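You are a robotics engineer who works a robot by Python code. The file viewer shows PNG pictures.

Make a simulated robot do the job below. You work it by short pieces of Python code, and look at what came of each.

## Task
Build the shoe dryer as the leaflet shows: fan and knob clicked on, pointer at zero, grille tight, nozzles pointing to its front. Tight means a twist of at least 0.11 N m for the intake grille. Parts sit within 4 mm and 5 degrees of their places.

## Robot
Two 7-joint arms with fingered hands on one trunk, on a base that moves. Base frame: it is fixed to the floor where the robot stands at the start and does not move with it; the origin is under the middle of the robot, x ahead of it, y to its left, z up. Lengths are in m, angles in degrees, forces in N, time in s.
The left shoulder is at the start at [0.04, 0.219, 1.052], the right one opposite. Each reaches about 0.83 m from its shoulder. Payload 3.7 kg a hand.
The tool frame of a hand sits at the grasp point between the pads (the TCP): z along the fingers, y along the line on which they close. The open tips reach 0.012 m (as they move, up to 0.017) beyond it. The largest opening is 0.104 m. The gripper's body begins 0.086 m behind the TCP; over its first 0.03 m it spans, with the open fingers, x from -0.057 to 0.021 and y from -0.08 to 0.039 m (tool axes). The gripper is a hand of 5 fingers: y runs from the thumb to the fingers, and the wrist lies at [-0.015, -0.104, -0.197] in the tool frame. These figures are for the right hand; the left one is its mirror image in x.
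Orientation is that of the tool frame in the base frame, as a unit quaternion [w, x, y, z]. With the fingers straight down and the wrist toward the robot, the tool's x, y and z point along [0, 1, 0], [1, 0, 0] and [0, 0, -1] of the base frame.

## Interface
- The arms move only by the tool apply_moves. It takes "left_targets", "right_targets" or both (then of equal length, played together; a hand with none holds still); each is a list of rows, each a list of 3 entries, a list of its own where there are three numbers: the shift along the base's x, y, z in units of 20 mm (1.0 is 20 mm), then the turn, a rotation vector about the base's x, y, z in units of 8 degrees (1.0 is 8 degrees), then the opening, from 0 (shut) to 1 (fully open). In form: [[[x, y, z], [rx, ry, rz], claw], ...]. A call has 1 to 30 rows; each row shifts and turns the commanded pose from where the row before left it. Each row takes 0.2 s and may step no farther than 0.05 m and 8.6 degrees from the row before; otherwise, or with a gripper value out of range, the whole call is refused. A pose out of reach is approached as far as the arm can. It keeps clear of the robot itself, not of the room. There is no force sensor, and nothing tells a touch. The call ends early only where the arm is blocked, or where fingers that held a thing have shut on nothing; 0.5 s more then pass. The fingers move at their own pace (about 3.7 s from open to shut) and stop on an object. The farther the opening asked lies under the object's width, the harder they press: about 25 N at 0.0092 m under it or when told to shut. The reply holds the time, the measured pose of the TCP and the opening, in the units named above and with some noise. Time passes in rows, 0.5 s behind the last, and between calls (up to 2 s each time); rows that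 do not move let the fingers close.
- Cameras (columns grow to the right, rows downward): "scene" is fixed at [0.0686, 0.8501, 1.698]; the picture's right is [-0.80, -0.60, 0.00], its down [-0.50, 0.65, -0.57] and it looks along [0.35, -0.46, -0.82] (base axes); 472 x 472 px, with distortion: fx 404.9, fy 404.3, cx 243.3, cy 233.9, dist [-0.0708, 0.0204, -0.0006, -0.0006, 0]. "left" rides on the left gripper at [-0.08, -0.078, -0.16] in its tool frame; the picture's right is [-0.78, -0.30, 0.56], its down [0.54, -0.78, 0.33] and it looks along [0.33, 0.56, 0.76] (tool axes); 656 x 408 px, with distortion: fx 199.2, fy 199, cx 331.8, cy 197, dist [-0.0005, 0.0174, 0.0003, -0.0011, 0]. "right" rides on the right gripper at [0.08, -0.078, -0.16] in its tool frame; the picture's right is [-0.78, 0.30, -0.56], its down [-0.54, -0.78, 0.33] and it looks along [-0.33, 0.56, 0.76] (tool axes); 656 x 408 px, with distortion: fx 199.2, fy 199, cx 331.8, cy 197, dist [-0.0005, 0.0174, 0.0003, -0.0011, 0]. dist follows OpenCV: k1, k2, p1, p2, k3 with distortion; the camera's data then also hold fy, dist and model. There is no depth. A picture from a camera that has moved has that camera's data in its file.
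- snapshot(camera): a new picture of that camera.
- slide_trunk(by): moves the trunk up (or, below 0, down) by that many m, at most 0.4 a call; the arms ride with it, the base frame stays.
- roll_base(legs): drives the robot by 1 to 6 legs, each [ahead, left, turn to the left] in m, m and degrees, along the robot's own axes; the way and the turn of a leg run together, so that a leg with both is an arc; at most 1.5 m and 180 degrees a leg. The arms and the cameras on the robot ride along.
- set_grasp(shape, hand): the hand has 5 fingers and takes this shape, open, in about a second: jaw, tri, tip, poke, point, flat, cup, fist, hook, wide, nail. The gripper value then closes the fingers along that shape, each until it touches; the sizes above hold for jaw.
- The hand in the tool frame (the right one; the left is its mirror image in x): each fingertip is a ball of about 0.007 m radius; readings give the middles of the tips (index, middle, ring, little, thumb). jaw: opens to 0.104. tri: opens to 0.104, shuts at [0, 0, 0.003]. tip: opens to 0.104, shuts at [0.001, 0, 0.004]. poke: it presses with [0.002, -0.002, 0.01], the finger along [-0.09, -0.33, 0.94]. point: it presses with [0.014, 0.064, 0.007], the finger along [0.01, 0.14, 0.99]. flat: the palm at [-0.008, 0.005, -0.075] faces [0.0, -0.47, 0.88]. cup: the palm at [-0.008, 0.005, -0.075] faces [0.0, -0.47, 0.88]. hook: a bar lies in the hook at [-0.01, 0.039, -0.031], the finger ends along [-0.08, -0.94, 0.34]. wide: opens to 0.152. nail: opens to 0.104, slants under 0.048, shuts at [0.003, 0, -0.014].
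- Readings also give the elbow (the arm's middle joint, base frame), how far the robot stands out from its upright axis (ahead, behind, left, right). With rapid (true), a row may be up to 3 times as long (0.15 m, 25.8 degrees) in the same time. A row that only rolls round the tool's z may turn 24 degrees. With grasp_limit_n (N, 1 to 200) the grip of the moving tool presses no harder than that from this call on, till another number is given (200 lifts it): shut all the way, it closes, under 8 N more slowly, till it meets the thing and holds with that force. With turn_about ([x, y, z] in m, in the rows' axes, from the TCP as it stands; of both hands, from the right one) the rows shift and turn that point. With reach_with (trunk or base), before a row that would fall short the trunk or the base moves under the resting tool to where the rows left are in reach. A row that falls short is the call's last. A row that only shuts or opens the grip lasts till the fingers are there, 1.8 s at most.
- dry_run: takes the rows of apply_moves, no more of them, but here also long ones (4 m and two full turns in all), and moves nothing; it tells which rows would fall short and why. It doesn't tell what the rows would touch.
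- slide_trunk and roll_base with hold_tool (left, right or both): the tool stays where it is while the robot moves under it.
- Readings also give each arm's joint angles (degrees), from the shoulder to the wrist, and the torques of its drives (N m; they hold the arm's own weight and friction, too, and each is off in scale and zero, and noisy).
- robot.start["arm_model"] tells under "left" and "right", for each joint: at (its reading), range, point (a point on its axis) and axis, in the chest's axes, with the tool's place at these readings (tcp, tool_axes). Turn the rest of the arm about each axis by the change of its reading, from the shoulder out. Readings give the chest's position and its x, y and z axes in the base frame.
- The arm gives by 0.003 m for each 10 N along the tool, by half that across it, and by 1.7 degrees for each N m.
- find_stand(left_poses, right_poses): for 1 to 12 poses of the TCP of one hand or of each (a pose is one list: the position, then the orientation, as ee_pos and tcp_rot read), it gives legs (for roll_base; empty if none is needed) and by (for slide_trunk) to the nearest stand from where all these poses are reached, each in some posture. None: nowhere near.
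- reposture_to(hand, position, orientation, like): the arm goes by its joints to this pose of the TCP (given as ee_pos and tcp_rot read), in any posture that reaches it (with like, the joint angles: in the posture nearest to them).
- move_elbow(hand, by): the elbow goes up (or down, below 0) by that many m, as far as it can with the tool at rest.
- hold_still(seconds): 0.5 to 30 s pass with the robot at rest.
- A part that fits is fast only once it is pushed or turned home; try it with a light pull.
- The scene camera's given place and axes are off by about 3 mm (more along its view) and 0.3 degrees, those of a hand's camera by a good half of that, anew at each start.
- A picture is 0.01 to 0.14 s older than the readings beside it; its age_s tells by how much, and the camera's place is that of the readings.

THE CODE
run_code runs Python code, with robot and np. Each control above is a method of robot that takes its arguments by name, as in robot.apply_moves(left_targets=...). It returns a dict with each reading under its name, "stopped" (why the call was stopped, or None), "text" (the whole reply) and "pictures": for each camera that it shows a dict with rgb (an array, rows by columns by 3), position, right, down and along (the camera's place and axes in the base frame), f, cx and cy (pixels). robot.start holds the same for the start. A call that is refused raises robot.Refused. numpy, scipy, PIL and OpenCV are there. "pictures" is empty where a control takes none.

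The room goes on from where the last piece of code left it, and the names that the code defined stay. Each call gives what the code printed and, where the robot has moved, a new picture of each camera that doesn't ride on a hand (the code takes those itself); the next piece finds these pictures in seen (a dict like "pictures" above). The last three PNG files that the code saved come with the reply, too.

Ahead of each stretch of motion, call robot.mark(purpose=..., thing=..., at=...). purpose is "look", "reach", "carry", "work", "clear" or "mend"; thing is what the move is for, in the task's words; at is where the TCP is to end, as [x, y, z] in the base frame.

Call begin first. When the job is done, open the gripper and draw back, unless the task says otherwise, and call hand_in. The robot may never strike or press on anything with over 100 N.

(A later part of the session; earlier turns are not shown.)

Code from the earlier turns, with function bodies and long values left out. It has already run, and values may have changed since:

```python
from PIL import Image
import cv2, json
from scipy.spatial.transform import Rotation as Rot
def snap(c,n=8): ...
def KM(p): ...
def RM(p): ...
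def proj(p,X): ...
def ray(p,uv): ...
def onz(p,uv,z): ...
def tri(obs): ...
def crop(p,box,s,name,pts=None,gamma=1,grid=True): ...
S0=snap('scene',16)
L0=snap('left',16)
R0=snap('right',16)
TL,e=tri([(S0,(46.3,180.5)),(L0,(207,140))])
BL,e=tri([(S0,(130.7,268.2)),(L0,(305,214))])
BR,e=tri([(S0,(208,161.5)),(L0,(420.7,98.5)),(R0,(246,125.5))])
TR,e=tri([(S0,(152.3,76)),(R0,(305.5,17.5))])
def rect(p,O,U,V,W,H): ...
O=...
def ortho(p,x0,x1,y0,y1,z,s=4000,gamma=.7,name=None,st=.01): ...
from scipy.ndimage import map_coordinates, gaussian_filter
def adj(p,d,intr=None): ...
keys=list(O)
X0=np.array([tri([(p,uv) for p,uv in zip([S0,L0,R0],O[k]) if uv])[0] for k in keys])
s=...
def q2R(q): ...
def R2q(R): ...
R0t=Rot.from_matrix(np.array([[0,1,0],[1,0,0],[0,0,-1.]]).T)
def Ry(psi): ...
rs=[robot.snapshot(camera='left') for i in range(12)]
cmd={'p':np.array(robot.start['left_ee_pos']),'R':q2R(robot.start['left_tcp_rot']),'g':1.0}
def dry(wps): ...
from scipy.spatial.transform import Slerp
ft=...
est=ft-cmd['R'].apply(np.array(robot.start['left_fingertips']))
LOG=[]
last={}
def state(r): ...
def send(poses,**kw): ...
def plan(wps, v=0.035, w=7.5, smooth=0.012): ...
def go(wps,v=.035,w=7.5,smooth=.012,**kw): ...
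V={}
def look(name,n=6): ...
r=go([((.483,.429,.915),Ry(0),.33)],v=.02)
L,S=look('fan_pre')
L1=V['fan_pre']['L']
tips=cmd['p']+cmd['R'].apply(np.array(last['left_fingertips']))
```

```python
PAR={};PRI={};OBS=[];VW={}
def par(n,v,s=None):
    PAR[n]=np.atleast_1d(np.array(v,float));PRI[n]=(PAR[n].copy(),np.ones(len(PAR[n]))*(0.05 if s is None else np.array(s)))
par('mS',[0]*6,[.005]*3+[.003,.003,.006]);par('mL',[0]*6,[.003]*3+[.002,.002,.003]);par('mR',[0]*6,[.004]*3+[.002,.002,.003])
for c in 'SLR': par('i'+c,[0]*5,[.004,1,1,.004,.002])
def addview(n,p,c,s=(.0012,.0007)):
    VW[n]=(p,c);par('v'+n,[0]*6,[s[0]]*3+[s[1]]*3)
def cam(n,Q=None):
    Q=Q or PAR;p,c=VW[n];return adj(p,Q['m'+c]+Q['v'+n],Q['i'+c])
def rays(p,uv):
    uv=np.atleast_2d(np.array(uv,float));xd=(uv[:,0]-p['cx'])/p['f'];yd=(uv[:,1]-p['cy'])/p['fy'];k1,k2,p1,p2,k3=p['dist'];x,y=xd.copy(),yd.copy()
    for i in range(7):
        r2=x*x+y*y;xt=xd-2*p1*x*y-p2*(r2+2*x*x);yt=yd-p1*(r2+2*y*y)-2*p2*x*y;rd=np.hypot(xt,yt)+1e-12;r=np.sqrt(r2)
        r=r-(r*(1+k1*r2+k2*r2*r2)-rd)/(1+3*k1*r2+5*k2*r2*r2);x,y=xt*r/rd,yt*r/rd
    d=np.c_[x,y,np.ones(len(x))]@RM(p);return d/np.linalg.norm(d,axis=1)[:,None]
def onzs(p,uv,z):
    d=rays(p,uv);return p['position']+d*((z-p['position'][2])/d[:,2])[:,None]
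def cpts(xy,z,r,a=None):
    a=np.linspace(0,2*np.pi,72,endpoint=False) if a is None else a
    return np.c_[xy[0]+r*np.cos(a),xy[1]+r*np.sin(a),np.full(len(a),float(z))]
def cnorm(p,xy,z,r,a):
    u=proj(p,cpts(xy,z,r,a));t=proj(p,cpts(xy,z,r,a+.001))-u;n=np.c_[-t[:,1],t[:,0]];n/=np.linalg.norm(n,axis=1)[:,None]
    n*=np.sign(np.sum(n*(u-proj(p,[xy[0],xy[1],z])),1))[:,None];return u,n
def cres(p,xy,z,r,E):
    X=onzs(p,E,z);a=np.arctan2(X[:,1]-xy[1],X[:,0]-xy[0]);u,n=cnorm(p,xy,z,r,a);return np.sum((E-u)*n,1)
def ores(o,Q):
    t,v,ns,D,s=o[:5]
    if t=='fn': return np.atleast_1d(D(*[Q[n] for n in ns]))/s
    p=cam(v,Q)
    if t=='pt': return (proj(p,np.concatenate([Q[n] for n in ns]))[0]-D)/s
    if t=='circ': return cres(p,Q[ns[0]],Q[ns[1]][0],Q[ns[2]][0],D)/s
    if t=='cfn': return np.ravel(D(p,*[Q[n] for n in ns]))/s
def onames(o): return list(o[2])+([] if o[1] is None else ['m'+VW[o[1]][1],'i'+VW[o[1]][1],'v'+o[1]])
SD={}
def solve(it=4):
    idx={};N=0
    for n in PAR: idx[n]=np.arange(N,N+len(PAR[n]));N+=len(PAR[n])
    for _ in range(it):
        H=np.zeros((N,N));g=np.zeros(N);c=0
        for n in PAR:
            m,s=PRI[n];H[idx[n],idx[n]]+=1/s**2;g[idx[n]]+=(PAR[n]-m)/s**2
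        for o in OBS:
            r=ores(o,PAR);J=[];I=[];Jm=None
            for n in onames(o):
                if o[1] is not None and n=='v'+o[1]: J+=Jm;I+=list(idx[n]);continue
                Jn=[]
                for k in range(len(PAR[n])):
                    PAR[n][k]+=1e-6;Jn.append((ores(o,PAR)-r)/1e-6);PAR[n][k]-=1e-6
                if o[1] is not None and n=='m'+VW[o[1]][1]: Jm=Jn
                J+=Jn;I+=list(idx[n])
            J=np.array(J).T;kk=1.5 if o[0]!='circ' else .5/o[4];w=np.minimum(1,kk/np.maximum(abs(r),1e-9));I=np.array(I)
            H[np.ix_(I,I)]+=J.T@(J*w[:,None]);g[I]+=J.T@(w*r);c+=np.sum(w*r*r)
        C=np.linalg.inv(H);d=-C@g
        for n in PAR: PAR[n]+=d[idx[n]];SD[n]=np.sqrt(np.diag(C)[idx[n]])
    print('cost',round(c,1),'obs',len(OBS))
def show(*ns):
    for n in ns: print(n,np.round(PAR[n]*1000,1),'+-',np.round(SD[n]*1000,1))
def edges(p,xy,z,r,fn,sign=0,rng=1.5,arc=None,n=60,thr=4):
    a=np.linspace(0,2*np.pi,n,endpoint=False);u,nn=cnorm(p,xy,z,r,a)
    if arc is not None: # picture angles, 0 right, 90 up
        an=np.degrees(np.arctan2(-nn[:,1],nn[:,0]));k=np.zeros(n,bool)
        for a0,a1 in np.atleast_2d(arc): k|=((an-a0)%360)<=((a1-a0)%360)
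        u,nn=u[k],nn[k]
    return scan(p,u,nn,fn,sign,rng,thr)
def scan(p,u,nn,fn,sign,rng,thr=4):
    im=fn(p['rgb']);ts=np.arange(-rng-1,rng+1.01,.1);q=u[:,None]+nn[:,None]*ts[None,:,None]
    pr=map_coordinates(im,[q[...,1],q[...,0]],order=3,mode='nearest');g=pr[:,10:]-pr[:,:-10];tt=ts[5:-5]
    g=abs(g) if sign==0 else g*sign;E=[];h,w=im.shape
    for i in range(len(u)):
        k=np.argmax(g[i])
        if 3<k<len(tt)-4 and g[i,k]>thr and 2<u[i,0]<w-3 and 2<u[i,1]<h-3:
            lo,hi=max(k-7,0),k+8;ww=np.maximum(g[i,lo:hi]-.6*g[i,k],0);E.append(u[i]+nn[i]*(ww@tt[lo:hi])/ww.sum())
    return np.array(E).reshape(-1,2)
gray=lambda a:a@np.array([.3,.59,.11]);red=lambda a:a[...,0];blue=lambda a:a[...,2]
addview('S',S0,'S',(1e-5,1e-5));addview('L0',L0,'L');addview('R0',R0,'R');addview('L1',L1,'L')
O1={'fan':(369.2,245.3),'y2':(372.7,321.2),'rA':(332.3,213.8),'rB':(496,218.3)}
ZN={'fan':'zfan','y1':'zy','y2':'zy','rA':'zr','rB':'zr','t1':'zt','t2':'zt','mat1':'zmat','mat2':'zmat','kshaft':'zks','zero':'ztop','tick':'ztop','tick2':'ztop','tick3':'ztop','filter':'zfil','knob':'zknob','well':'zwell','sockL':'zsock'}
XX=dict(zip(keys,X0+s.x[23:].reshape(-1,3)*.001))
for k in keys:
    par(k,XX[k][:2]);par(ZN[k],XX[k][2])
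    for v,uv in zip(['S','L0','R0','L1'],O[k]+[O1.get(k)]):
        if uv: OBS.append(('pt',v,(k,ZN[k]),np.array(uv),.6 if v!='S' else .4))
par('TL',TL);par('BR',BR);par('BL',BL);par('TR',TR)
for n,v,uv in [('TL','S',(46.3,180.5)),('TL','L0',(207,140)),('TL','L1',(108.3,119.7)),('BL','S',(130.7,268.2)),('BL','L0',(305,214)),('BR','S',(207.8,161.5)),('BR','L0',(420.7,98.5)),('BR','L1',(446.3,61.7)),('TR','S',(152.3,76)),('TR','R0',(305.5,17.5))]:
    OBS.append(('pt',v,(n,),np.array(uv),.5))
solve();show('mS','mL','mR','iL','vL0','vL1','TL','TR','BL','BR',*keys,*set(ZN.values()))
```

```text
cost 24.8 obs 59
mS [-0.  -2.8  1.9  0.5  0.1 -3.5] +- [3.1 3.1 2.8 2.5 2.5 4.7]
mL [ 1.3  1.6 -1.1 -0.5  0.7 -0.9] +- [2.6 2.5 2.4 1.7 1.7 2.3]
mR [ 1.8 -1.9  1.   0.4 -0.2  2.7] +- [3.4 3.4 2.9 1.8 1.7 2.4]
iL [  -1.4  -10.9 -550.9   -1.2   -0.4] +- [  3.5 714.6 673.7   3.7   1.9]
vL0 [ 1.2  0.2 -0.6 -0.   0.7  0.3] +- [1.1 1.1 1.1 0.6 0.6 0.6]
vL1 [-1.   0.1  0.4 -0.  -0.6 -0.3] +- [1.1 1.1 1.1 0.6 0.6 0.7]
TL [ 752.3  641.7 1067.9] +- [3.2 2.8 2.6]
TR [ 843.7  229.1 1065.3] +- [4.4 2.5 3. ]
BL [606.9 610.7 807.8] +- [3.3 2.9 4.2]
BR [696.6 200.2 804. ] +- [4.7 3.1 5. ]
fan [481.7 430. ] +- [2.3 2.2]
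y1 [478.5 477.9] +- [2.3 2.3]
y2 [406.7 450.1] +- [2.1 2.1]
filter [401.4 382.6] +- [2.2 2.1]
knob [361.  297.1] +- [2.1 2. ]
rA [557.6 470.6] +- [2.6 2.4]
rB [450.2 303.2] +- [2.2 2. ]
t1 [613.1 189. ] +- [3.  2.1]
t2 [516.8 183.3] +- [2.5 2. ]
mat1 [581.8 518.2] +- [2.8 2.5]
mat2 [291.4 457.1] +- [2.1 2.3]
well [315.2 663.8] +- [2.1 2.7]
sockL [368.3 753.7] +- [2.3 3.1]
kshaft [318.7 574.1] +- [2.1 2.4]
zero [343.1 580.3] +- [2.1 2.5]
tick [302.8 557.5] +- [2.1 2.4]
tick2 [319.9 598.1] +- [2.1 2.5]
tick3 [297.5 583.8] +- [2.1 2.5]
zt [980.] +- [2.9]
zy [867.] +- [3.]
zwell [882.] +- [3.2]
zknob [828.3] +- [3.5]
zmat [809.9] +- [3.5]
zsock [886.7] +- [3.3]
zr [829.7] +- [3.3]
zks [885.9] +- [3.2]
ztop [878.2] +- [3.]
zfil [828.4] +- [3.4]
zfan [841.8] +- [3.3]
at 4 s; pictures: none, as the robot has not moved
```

```python
LW,LH=840,600
def leafrect(p): return gray(rect(p,PAR['TL'],PAR['TR']-PAR['TL'],PAR['BL']-PAR['TL'],LW,LH).astype(np.float32)).astype(np.float32)
def leafX(u,v): return PAR['TL']+(u+.5)/LW*(PAR['TR']-PAR['TL'])+(v+.5)/LH*(PAR['BL']-PAR['TL'])
LP=[(int(a*.6),int(b*.6)) for a,b in [(130,85),(300,85),(560,85),(170,250),(370,140),(530,260),(690,140),(870,270),(1030,140),(1205,270),(350,425),(690,425),(500,505),(600,545),(850,520),(920,560),(1040,425),(1195,560),(1255,560),(580,750),(670,790),(610,890),(1020,810),(1230,810),(970,715),(200,820),(200,550),(1300,140),(1300,430)]]
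REF=gaussian_filter(leafrect(cam('S')),1.5)
for i,(u,v) in enumerate(LP):
    par('lp%d'%i,leafX(u,v));OBS.append(('pt','S',('lp%d'%i,),proj(cam('S'),leafX(u,v))[0],.2))
def plane(a,b,c,x): n=np.cross(b-a,c-a);return (x-a)@n/np.linalg.norm(n)
for n in ['lp%d'%i for i in range(len(LP))]+['BR']: OBS.append(('fn',None,('TL','TR','BL',n),plane,.0003))
OBS.append(('fn',None,('TL','TR','BL','BR'),lambda a,b,c,d:np.r_[a-b-c+d,a[2]-b[2],(b-a)@(c-a)/.4],.0007))
def leafmatch(vn):
    p=cam(vn);im=gaussian_filter(leafrect(p),2.5);out=[];h=32;m=16
    for i,(u,v) in enumerate(LP):
        c=proj(p,[leafX(u+a,v+b) for a in(-h,h) for b in(-h,h)])
        if c.min()<1 or c[:,0].max()>654 or c[:,1].max()>406 or (leafX(u,v)-p['position'])@p['along']<.05: continue
        M=cv2.matchTemplate(im[v-h-m:v+h+m+1,u-h-m:u+h+m+1],REF[v-h:v+h+1,u-h:u+h+1],cv2.TM_CCOEFF_NORMED)
        y,x=np.unravel_index(M.argmax(),M.shape)
        if M.max()<.93 or min(x,y)<1 or max(x,y)>2*m-1: continue
        dx=.5*(M[y,x-1]-M[y,x+1])/(M[y,x-1]-2*M[y,x]+M[y,x+1]);dy=.5*(M[y-1,x]-M[y+1,x])/(M[y-1,x]-2*M[y,x]+M[y+1,x])
        OBS.append(('pt',vn,('lp%d'%i,),proj(p,leafX(u+x+dx-m,v+y+dy-m))[0],.2));out.append(i)
    print(vn,'leaf',out)
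for v in ['L0','L1','R0']: leafmatch(v)
def addcirc(v,ns,fn=gray,sign=0,rng=1.5,arc=None,p=None,s=1.0,thr=4):
    c=cam(v)
    if p is not None: c['rgb']=p['rgb']
    E=edges(c,PAR[ns[0]],PAR[ns[1]][0],PAR[ns[2]][0],fn,sign,rng,arc,thr=thr)
    OBS[:]=[o for o in OBS if not(o[0]=='circ' and o[1]==v and o[2]==ns)]
    if len(E)>3:
        OBS.append(('circ',v,ns,E,s));r=cres(c,PAR[ns[0]],PAR[ns[1]][0],PAR[ns[2]][0],E);print(v,ns,len(E),'mean %.2f sd %.2f'%(r.mean(),r.std()))
solve()
par('rfw',.0245)
for k in range(2):
    for v in ['S','L0','R0','L1']: addcirc(v,('filter','zfil','rfw'),red,-1,3)
    solve(2)
show('mS','mL','mR','iL','iS','iR','vL0','vL1','TL','TR','BL','BR',*keys,*set(ZN.values()),'rfw')
p=cam('L1');print(proj(p,tips))
q=dict(L1);q['position']=cmd['p']+cmd['R'].apply([-.08,-.078,-.16]);print(proj(q,tips))
```

```text
L0 leaf [0, 1, 2, 3, 4, 5, 6, 7, 8, 9, 10, 11, 12, 13, 14, 15, 16, 17, 18, 19, 20, 21, 22, 23, 24, 28]
L1 leaf [0, 1, 2, 3, 4, 5, 6, 10, 11, 12, 13, 14, 15, 19, 20, 21, 22, 24, 26]
R0 leaf [9, 14, 15, 16, 17, 18, 19, 20, 22, 23, 24, 27, 28]
cost 38.9 obs 177
S ('filter', 'zfil', 'rfw') 60 mean 0.48 sd 0.17
L0 ('filter', 'zfil', 'rfw') 60 mean 0.37 sd 0.35
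R0 ('filter', 'zfil', 'rfw') 60 mean 0.32 sd 1.31
L1 ('filter', 'zfil', 'rfw') 60 mean 0.49 sd 0.88
cost 59.8 obs 181
S ('filter', 'zfil', 'rfw') 60 mean 0.23 sd 0.11
L0 ('filter', 'zfil', 'rfw') 60 mean 0.02 sd 0.17
R0 ('filter', 'zfil', 'rfw') 60 mean 0.01 sd 0.25
L1 ('filter', 'zfil', 'rfw') 60 mean -0.07 sd 0.11
cost 54.9 obs 181
mS [ 0.1 -2.4  0.3  1.  -0.3 -4. ] +- [2.6 2.9 2.4 2.3 2.2 4.3]
mL [ 1.8  1.1 -2.3 -0.4  0.4 -0.7] +- [2.2 2.1 2.  1.6 1.5 2.1]
mR [-0.4 -2.8  3.1  0.1 -0.3  2.8] +- [2.8 3.  2.4 1.7 1.6 2.2]
iL [  -2.1 -484.9 -418.2   -1.4   -1. ] +- [  3.  549.1 463.7   2.8   1.6]
iS [  -1.5 -480.1 -109.2   -0.1    0. ] +- [  3.4 901.6 890.6   3.8   2. ]
iR [   2.4  273.2 -211.9    1.1    0.3] +- [  3.5 734.1 624.2   3.2   1.2]
vL0 [ 1.2  0.4  0.  -0.4  0.6  0.2] +- [1.  1.  0.9 0.6 0.6 0.6]
vL1 [-1.  -0.2 -0.4  0.3 -0.5 -0.2] +- [1.1 1.  0.9 0.6 0.6 0.6]
TL [ 752.8  640.4 1067.4] +- [2.6 2.5 2.3]
TR [ 839.3  231.  1067.3] +- [3.1 2.2 2.3]
BL [606.2 609.7 808.2] +- [2.5 2.4 2.9]
BR [692.5 200.5 807.9] +- [2.8 2.1 2.9]
fan [481.  429.2] +- [2.1 1.9]
y1 [478.1 477.3] +- [2.1 2. ]
y2 [406.7 449.3] +- [1.9 1.9]
filter [402.4 381.8] +- [1.9 1.7]
knob [360.7 296.9] +- [1.9 1.8]
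rA [556.6 469.7] +- [2.3 2.1]
rB [449.4 303. ] +- [2.  1.8]
t1 [610.5 189.9] +- [2.5 1.9]
t2 [514.8 184.3] +- [2.1 1.8]
mat1 [581.1 517.8] +- [2.5 2.2]
mat2 [291.3 456.6] +- [2. 2.]
well [315.3 663.4] +- [2.  2.4]
sockL [368.6 753.4] +- [2.1 2.7]
kshaft [318.8 573.6] +- [2.  2.1]
zero [343.2 579.7] +- [2.  2.2]
tick [302.8 557. ] +- [1.9 2.1]
tick2 [320.  597.7] +- [2.  2.2]
tick3 [297.5 583.3] +- [2.  2.2]
zt [982.2] +- [2.4]
zy [866.9] +- [2.5]
zwell [881.8] +- [2.7]
zknob [829.1] +- [3.]
zmat [810.3] +- [2.9]
zsock [886.4] +- [2.8]
zr [830.9] +- [2.8]
zks [885.7] +- [2.7]
ztop [877.9] +- [2.5]
zfil [826.4] +- [2.6]
zfan [842.5] +- [2.8]
rfw [25.3] +- [0.2]
[[333.4943 214.0477]
 [300.9143 231.0122]
 [278.3114 242.4573]
 [261.0465 249.64  ]
 [349.1177 257.599 ]]
[[330.5436 214.6086]
 [296.6432 231.5723]
 [273.8041 243.0411]
 [256.3374 250.2402]
 [345.6342 258.4408]]
at 4 s; pictures: none, as the robot has not moved
```

```python
def zoom(p,X,half=.04,circs=(),pts=None,size=480,gamma=.6,rgb=None):
    c=proj(p,X)[0];e=np.abs(proj(p,cpts(X[:2],X[2],half))-c).max();s=size/(2*e)
    M=np.array([[s,0,size/2-s*c[0]],[0,s,size/2-s*c[1]]])
    src=p['rgb'] if rgb is None else rgb
    a=cv2.warpAffine((np.clip(src/255,0,1)**gamma*255).astype(np.float32),M,(size,size),flags=cv2.INTER_CUBIC).clip(0,255).astype(np.uint8).copy()
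    cols=[(255,0,255),(0,255,0),(255,0,0),(0,255,255),(255,255,0),(255,255,255)]
    sets=[cpts(*k,np.linspace(0,2*np.pi,40,endpoint=False)) for k in circs]+([] if pts is None else [np.atleast_2d(pts)])
    for i,Q in enumerate(sets):
        for u in proj(p,Q):
            w=M@np.r_[u,1]
            if abs(w).max()<5000: cv2.circle(a,(int(round(w[0])),int(round(w[1]))),1,cols[i%6],-1)
    st=10 if s>4.5 else 20
    for x in range(int((c[0]-e)//st+1)*st,int(c[0]+e),st):
        X_=int(s*x+M[0,2]);cv2.line(a,(X_,0),(X_,6),(255,0,0),1);cv2.putText(a,str(x),(X_-12,17),0,.36,(255,0,0),1)
    for y in range(int((c[1]-e)//st+1)*st,int(c[1]+e),st):
        Y_=int(s*y+M[1,2]);cv2.line(a,(0,Y_),(6,Y_),(255,0,0),1);cv2.putText(a,str(y),(8,Y_+4),0,.36,(255,0,0),1)
    return a
def sheet(ims,name,nc=3):
    ims=list(ims)
    while len(ims)%nc: ims.append(np.zeros_like(ims[0]))
    Image.fromarray(np.vstack([np.hstack(ims[i:i+nc]) for i in range(0,len(ims),nc)])).save(name)
Z=lambda n:float(PAR[n][0])
f=PAR['fan'];w=PAR['well']
fc=[(f,Z('zfan'),.0065),(f,Z('zmat')+.012,.022),(f,Z('zmat'),.022)]
wc=[(w,Z('zwell'),.032),(w,Z('zwell'),.029),(w,Z('ztop'),.025)]
sheet([zoom(cam(v),np.r_[f,.825],.035,fc) for v in ['S','L0','L1','R0']]+[zoom(cam(v),np.r_[w,.88],.042,wc,[np.r_[w,z] for z in(.88,.87,.86,.85,.84,.83)],gamma=.45) for v in ['S','L0']],'a.png')
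```

```text
at 4 s; pictures: a.png
```

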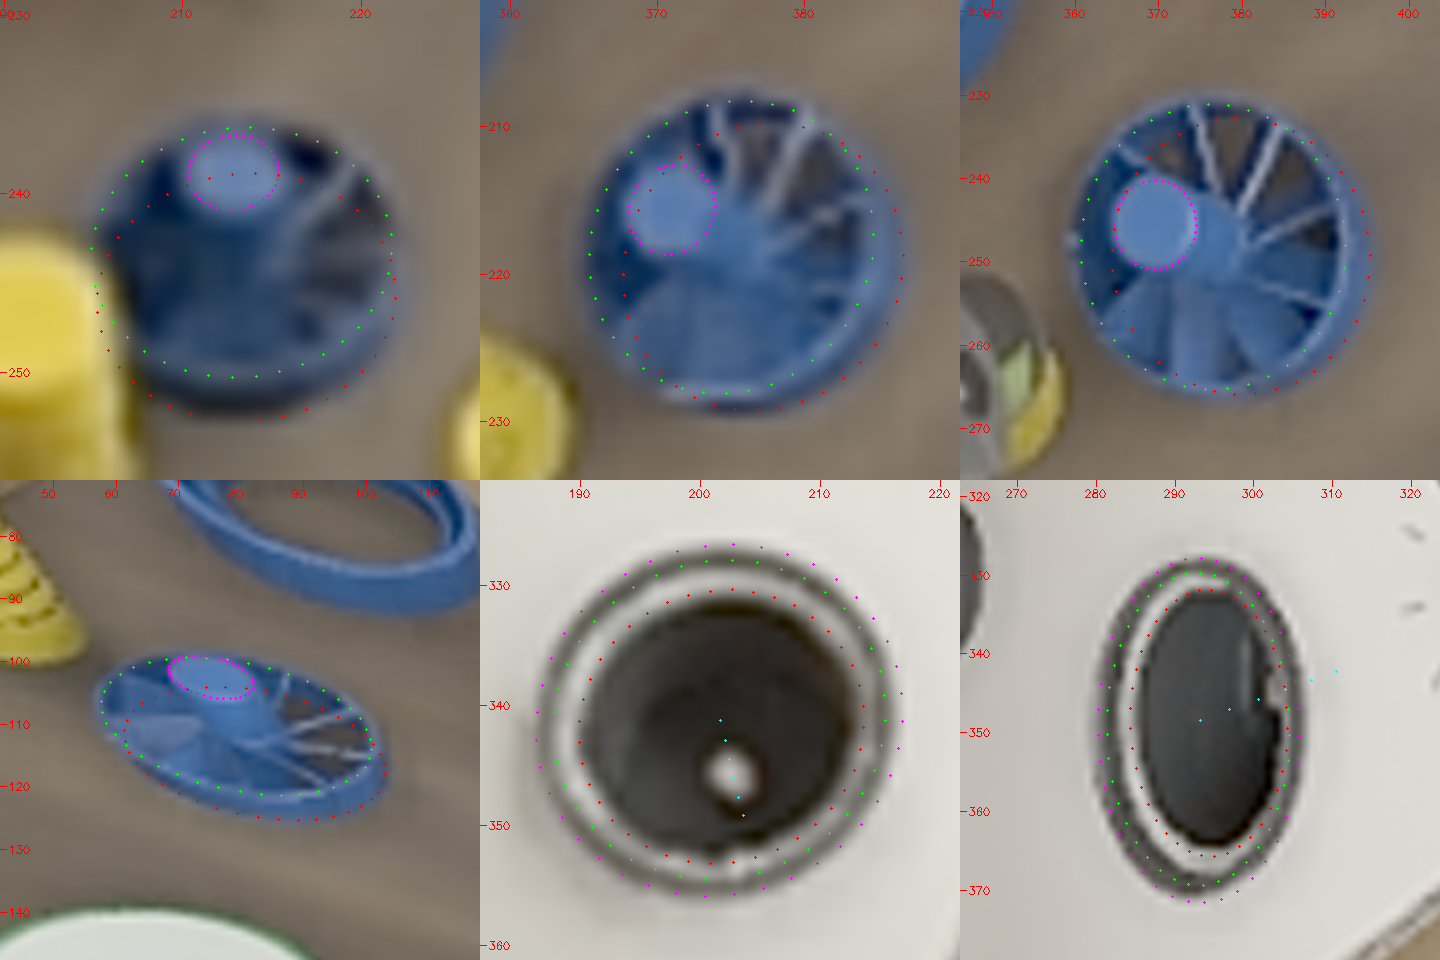

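```python
robot.mark(purpose='reach',thing='fan',at=[.481,.429,.842])
r=go([((.481,.4288,.88),Ry(-22),.3),((.481,.4288,.8425),Ry(-22),.3)],v=.014)
L2,S2=look('fan_at');addview('L2',L2,'L')
def tipsW(): return cmd['p']+cmd['R'].apply(np.array(last['left_fingertips']))
print(last['left_fingertips'])
crop(L2,(0,0,656,408),2,'a.png',gamma=.8)
sheet([zoom(cam('L2'),np.r_[f,.835],.04,fc,tipsW(),size=700),zoom(cam('S'),np.r_[f,.835],.06,fc,tipsW(),rgb=S2['rgb'],size=700)],'b.png',2)
```

```text
t 6.2 stop None cmd [0.481  0.4288 0.8425] err mm [-0.2 -0.8  0.1] rot err [-0.06  0.1   0.14] w 0.0331
  q [-35.5, 105.2, 22.5, 96.9, 109.6, -38.7, -14.0] tq [8.31, 10.78, 6.29, -1.58, 0.17, 0.81, 0.09]
cam in cmd frame [-0.0798 -0.0769 -0.1618] [0.3339 0.5541 0.7626]
[[0.0001, 0.022, 0.0042], [0.0086, -0.0038, -0.047], [0.0253, -0.0067, -0.0549], [0.0358, -0.0077, -0.0614], [0.0001, -0.0229, 0.0023]]
at 6 s; pictures: scene, a.png, b.png
```

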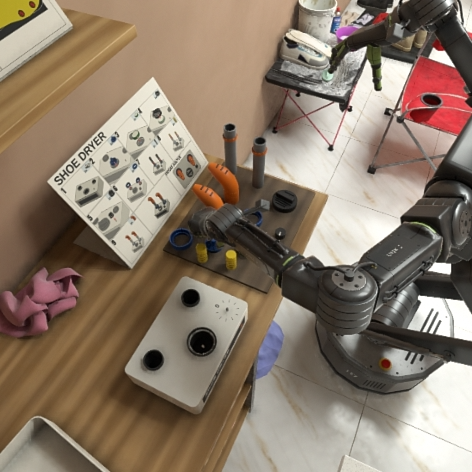

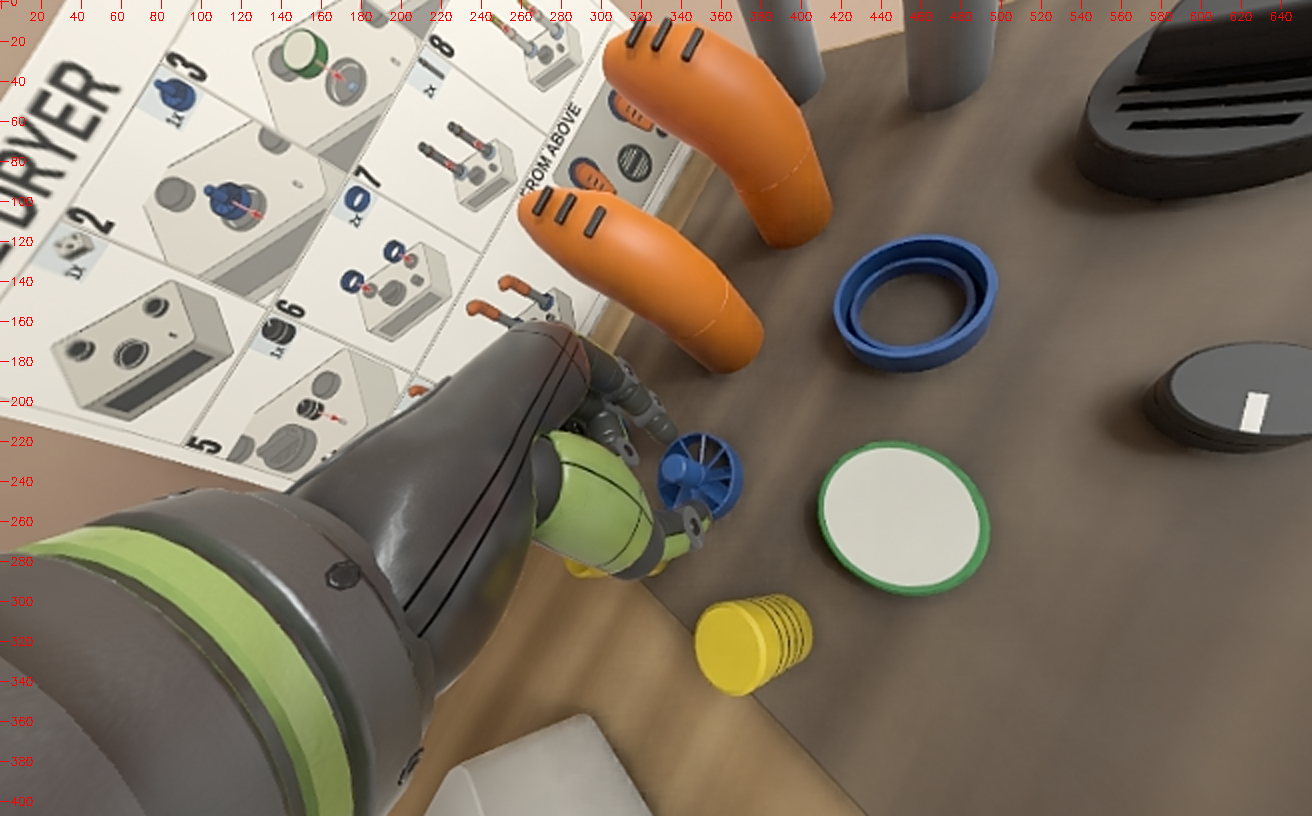

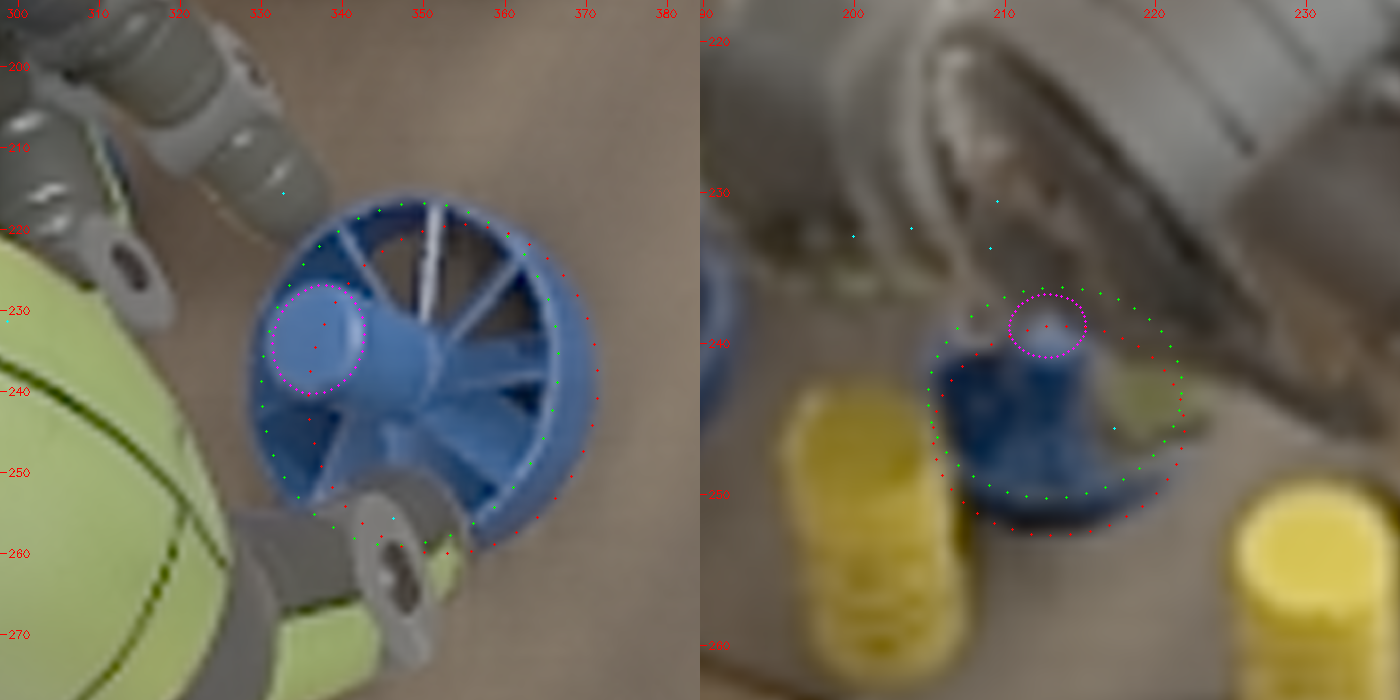

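```python
lin=lambda a:255*(np.clip(a,0,255)/255)**2.2
lred=lambda a:lin(a[...,0]);lgray=lambda a:gray(lin(a))
bmr=lambda a:a[...,2]-a[...,0]
leafmatch('L2')
for fn in (red,lred):
    for v in ['S','L0','R0','L1','L2']: addcirc(v,('filter','zfil','rfw'),fn,-1,3)
OBS.append(('pt','L2',('fan','zfan'),np.array((336.8,233.4)),.3))
for v in ['S','L0','R0','L1','L2']: addcirc(v,('filter','zfil','rfw'),red,-1,3)
solve(3)
for fn in (lred,red):
    for v in ['S','L0','R0','L1','L2']: addcirc(v,('filter','zfil','rfw'),fn,-1,3)
show('mS','mL','iL','vL0','vL1','vL2','fan','zfan','zmat','well','ztop','filter','zfil','rfw')
```

```text
L2 leaf [2, 3, 4, 5, 6, 7, 10, 11, 12, 13, 14, 15, 16, 19, 20, 22, 26]
S ('filter', 'zfil', 'rfw') 60 mean 0.23 sd 0.11
L0 ('filter', 'zfil', 'rfw') 60 mean 0.02 sd 0.17
R0 ('filter', 'zfil', 'rfw') 60 mean 0.01 sd 0.21
L1 ('filter', 'zfil', 'rfw') 60 mean -0.07 sd 0.11
L2 ('filter', 'zfil', 'rfw') 60 mean -0.38 sd 0.72
S ('filter', 'zfil', 'rfw') 60 mean -0.01 sd 0.14
L0 ('filter', 'zfil', 'rfw') 60 mean -0.15 sd 0.17
R0 ('filter', 'zfil', 'rfw') 60 mean -0.22 sd 0.23
L1 ('filter', 'zfil', 'rfw') 60 mean -0.23 sd 0.10
L2 ('filter', 'zfil', 'rfw') 60 mean -0.54 sd 0.74
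S ('filter', 'zfil', 'rfw') 60 mean 0.23 sd 0.11
L0 ('filter', 'zfil', 'rfw') 60 mean 0.02 sd 0.17
R0 ('filter', 'zfil', 'rfw') 60 mean 0.01 sd 0.21
L1 ('filter', 'zfil', 'rfw') 60 mean -0.07 sd 0.11
L2 ('filter', 'zfil', 'rfw') 60 mean -0.38 sd 0.72
cost 61.6 obs 200
S ('filter', 'zfil', 'rfw') 60 mean 0.01 sd 0.15
L0 ('filter', 'zfil', 'rfw') 60 mean -0.11 sd 0.17
R0 ('filter', 'zfil', 'rfw') 60 mean -0.18 sd 0.23
L1 ('filter', 'zfil', 'rfw') 60 mean -0.17 sd 0.10
L2 ('filter', 'zfil', 'rfw') 60 mean -0.24 sd 0.10
S ('filter', 'zfil', 'rfw') 60 mean 0.25 sd 0.11
L0 ('filter', 'zfil', 'rfw') 60 mean 0.07 sd 0.18
R0 ('filter', 'zfil', 'rfw') 60 mean 0.05 sd 0.21
L1 ('filter', 'zfil', 'rfw') 60 mean -0.01 sd 0.12
L2 ('filter', 'zfil', 'rfw') 60 mean -0.09 sd 0.11
mS [-0.3 -2.4  0.4  0.6  0.1 -4.3] +- [2.5 2.8 2.3 2.2 2.1 4.2]
mL [ 0.7  0.8 -2.  -0.3  0.3 -1.1] +- [2.  2.  1.9 1.4 1.4 1.9]
iL [  -1.2 -261.5 -598.9   -1.3    0.4] +- [  2.9 461.5 371.4   2.2   0.8]
vL0 [ 1.3  0.4  0.2 -0.4  0.6  0.2] +- [1.  1.  0.8 0.6 0.6 0.6]
vL1 [-1.   0.6 -0.3  0.4 -0.5 -0.1] +- [1.  0.9 0.8 0.5 0.5 0.5]
vL2 [-0.2 -0.9 -0.2 -0.  -0.  -0.2] +- [1.  1.  0.8 0.5 0.6 0.6]
fan [481.3 429.2] +- [1.7 1.5]
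zfan [842.4] +- [2.4]
zmat [810.2] +- [2.6]
well [315.7 663.7] +- [1.7 2. ]
ztop [877.7] +- [2.3]
filter [402.8 381.9] +- [1.5 1.4]
zfil [826.2] +- [2.3]
rfw [25.2] +- [0.1]
at 6 s; pictures: none, as the robot has not moved
```

```python
for v in ['S','L0','R0','L1','L2']: addcirc(v,('filter','zfil','rfw'),lred,-1,3)
def grip(g,n=1,p=None,**kw): return send([(cmd['p'] if p is None else np.array(p),cmd['R'],g)]*n,**kw)
r=send([(np.array([.4812,.4293,.8405]),Ry(-22),.2)]+[(np.array([.4812,.4293,.8405]),Ry(-22),0)]*2,grasp_limit_n=12)
print(r['left_fingertips'])
L3,S3=look('fan_grip');addview('L3',L3,'L')
sheet([zoom(cam('L3'),np.r_[f,.835],.04,fc,tipsW(),size=700),zoom(cam('S'),np.r_[f,.835],.06,fc,tipsW(),rgb=S3['rgb'],size=700)],'b.png',2)
```

```text
S ('filter', 'zfil', 'rfw') 60 mean 0.01 sd 0.15
L0 ('filter', 'zfil', 'rfw') 60 mean -0.11 sd 0.17
R0 ('filter', 'zfil', 'rfw') 60 mean -0.18 sd 0.23
L1 ('filter', 'zfil', 'rfw') 60 mean -0.17 sd 0.10
L2 ('filter', 'zfil', 'rfw') 60 mean -0.24 sd 0.10
t 8.3 stop None cmd [0.4812 0.4293 0.8405] err mm [ 0.8 -0.2 -0.3] rot err [-0.06  0.1   0.14] w 0.0135
  q [-36.0, 105.3, 22.6, 96.7, 109.8, -38.4, -14.3] tq [9.56, 10.57, 5.97, -1.5, 0.14, 0.73, 0.16]
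[[-0.0016, 0.0116, 0.003], [0.0078, -0.0024, -0.0552], [0.0254, -0.007, -0.063], [0.0356, -0.0069, -0.0676], [0.0005, -0.012, 0.002]]
cam in cmd frame [-0.0789 -0.077  -0.161 ] [0.3344 0.5525 0.7635]
at 8 s; pictures: scene, b.png
```

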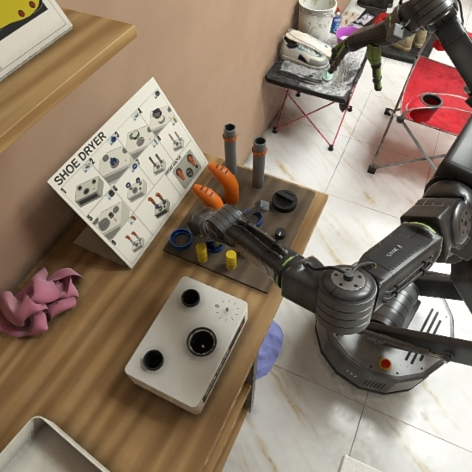

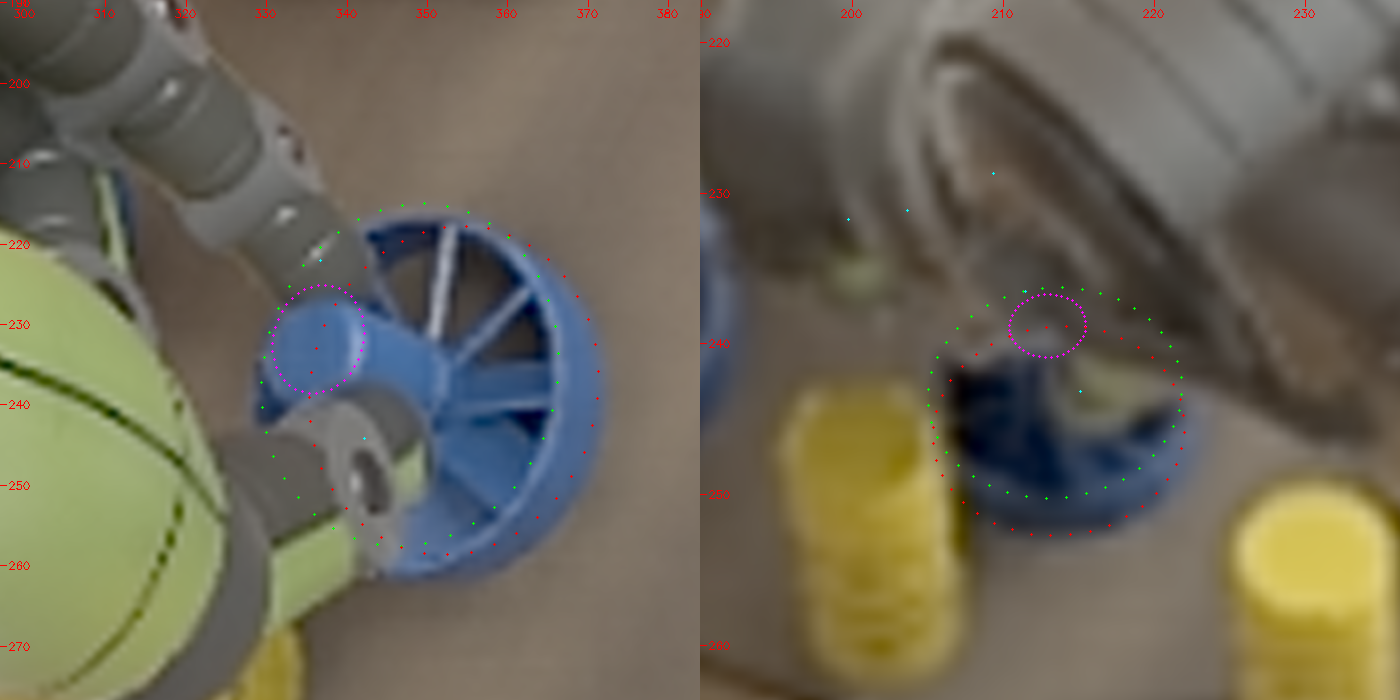

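```python
robot.mark(purpose='carry',thing='fan',at=[.3157,.6637,.872])
r=go([((.4812,.4293,.915),Ry(-22),0),((.44,.49,.945),Ry(-10),0),((.3157,.6637,.94),Ry(30),0)],v=.03)
L4,S4=look('fan_hover');addview('L4',L4,'L');print(r['left_fingertips'])
crop(L4,(0,0,656,408),2,'a.png',gamma=.8)
sheet([zoom(cam('L4'),np.r_[w,.89],.07,wc,tipsW(),size=700),zoom(cam('S'),np.r_[w,.89],.08,wc,tipsW(),rgb=S4['rgb'],size=700)],'b.png',2)
```

```text
t 12.1 stop None cmd [0.3157 0.6637 0.94  ] err mm [0.4 1.2 2.6] rot err [-0.14  0.21 -0.  ] w 0.0134
  q [-9.2, 66.3, 59.0, 93.0, 56.0, -98.6, 3.5] tq [4.2, 15.95, 3.41, 2.71, -0.01, 0.78, 0.16]
cam in cmd frame [-0.0797 -0.0742 -0.1624] [0.3343 0.5536 0.7627]
[[-0.0016, 0.0116, 0.003], [0.0087, -0.0016, -0.0576], [0.0248, -0.0056, -0.0655], [0.0373, -0.0059, -0.0703], [-0.0005, -0.0116, 0.0021]]
at 12 s; pictures: scene, a.png, b.png
```

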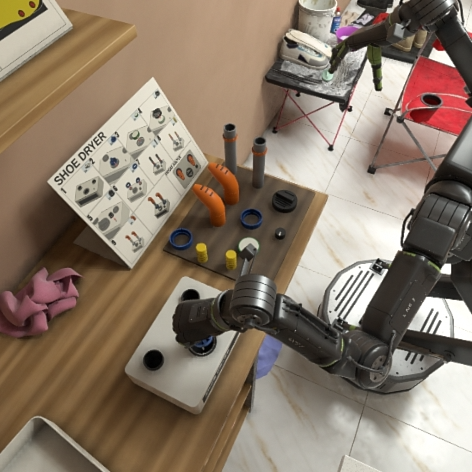

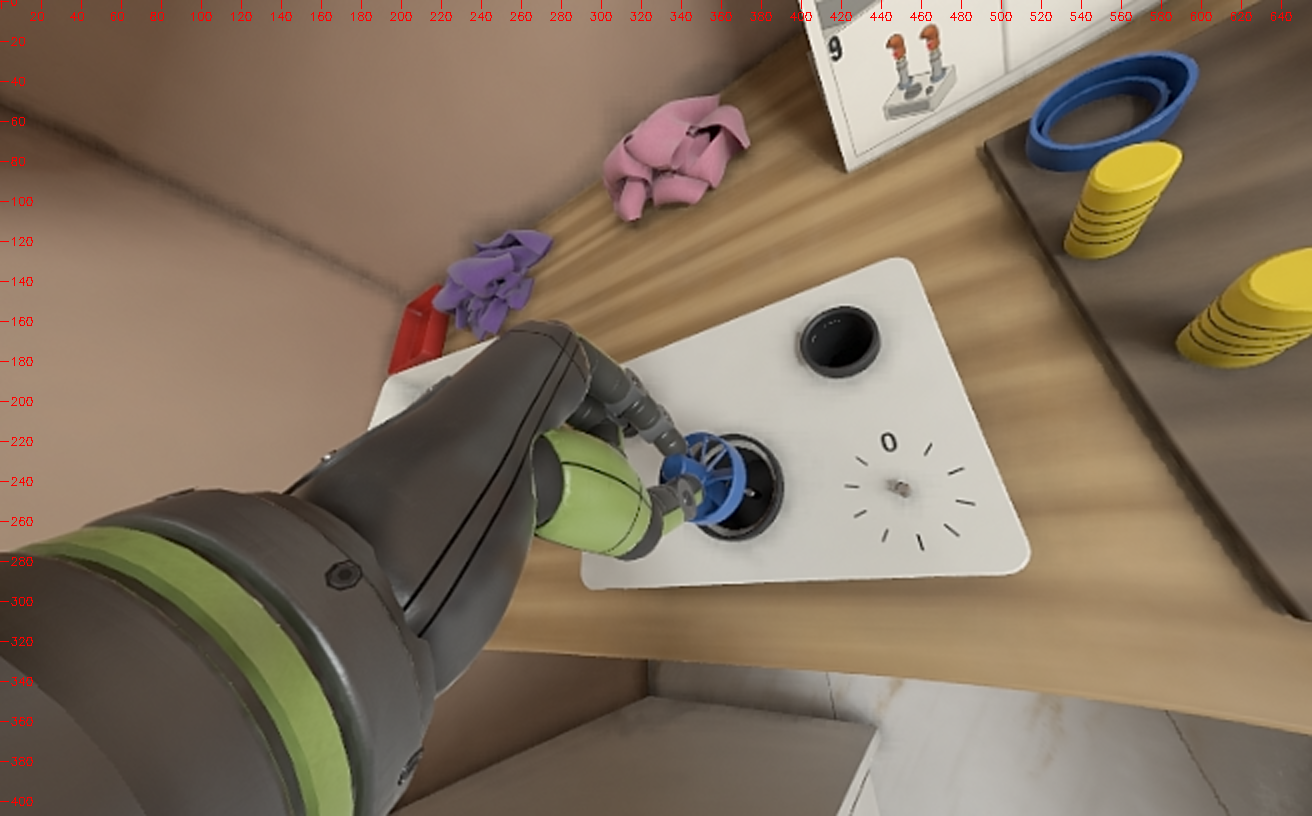

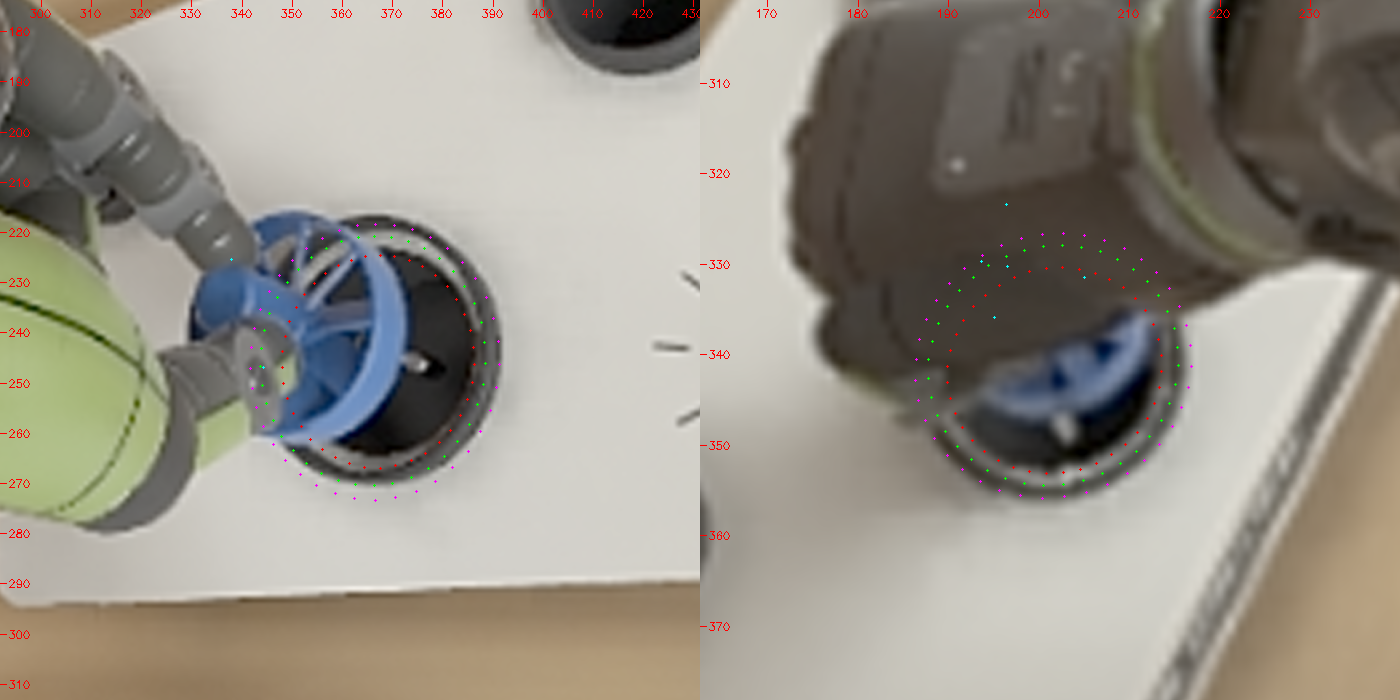

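```python
print([ (l[2]['chest position'],l[2]['robot x, y, heading'],l[2]['chest axes'][2]) for l in LOG])
Lb,S4=look('fan_hover');print(Lb['position']-L4['position'],np.abs(Lb['rgb']-L4['rgb']).mean())
print(cv2.phaseCorrelate(gray(L4['rgb'])[130:290,390:520],gray(Lb['rgb'])[130:290,390:520]))
L4=Lb;addview('L4',L4,'L')
crop(L4,(390,140,510,290),7,'a.png',gamma=.7);crop(L4,(320,205,400,280),12,'b.png',gamma=.6);crop(L4,(405,0,656,200),5,'c.png',gamma=.7);
```

```text
[([0.0007, 0.0021, 1.0518], [-0.0021, 0.0019, 0.0], [0.0005, 0.0021, 1.0]), ([0.0012, 0.0022, 1.0519], [-0.0021, 0.0019, 0.0], [0.001, 0.0022, 1.0]), ([0.0012, 0.0022, 1.0519], [-0.0021, 0.0019, 0.0], [0.001, 0.0022, 1.0]), ([0.0012, 0.0022, 1.0518], [-0.0021, 0.0019, 0.0], [0.001, 0.0022, 1.0]), ([0.0005, 0.0027, 1.0516], [-0.0021, 0.0019, 0.0], [0.0003, 0.0027, 1.0])]
cam in cmd frame [-0.0797 -0.0742 -0.1624] [0.3343 0.5536 0.7627]
[0. 0. 0.] 0.4368025665550773
((0.5025191186491611, 0.004678684033294189), 0.9993196803022637)
at 12 s; pictures: a.png, b.png, c.png
```

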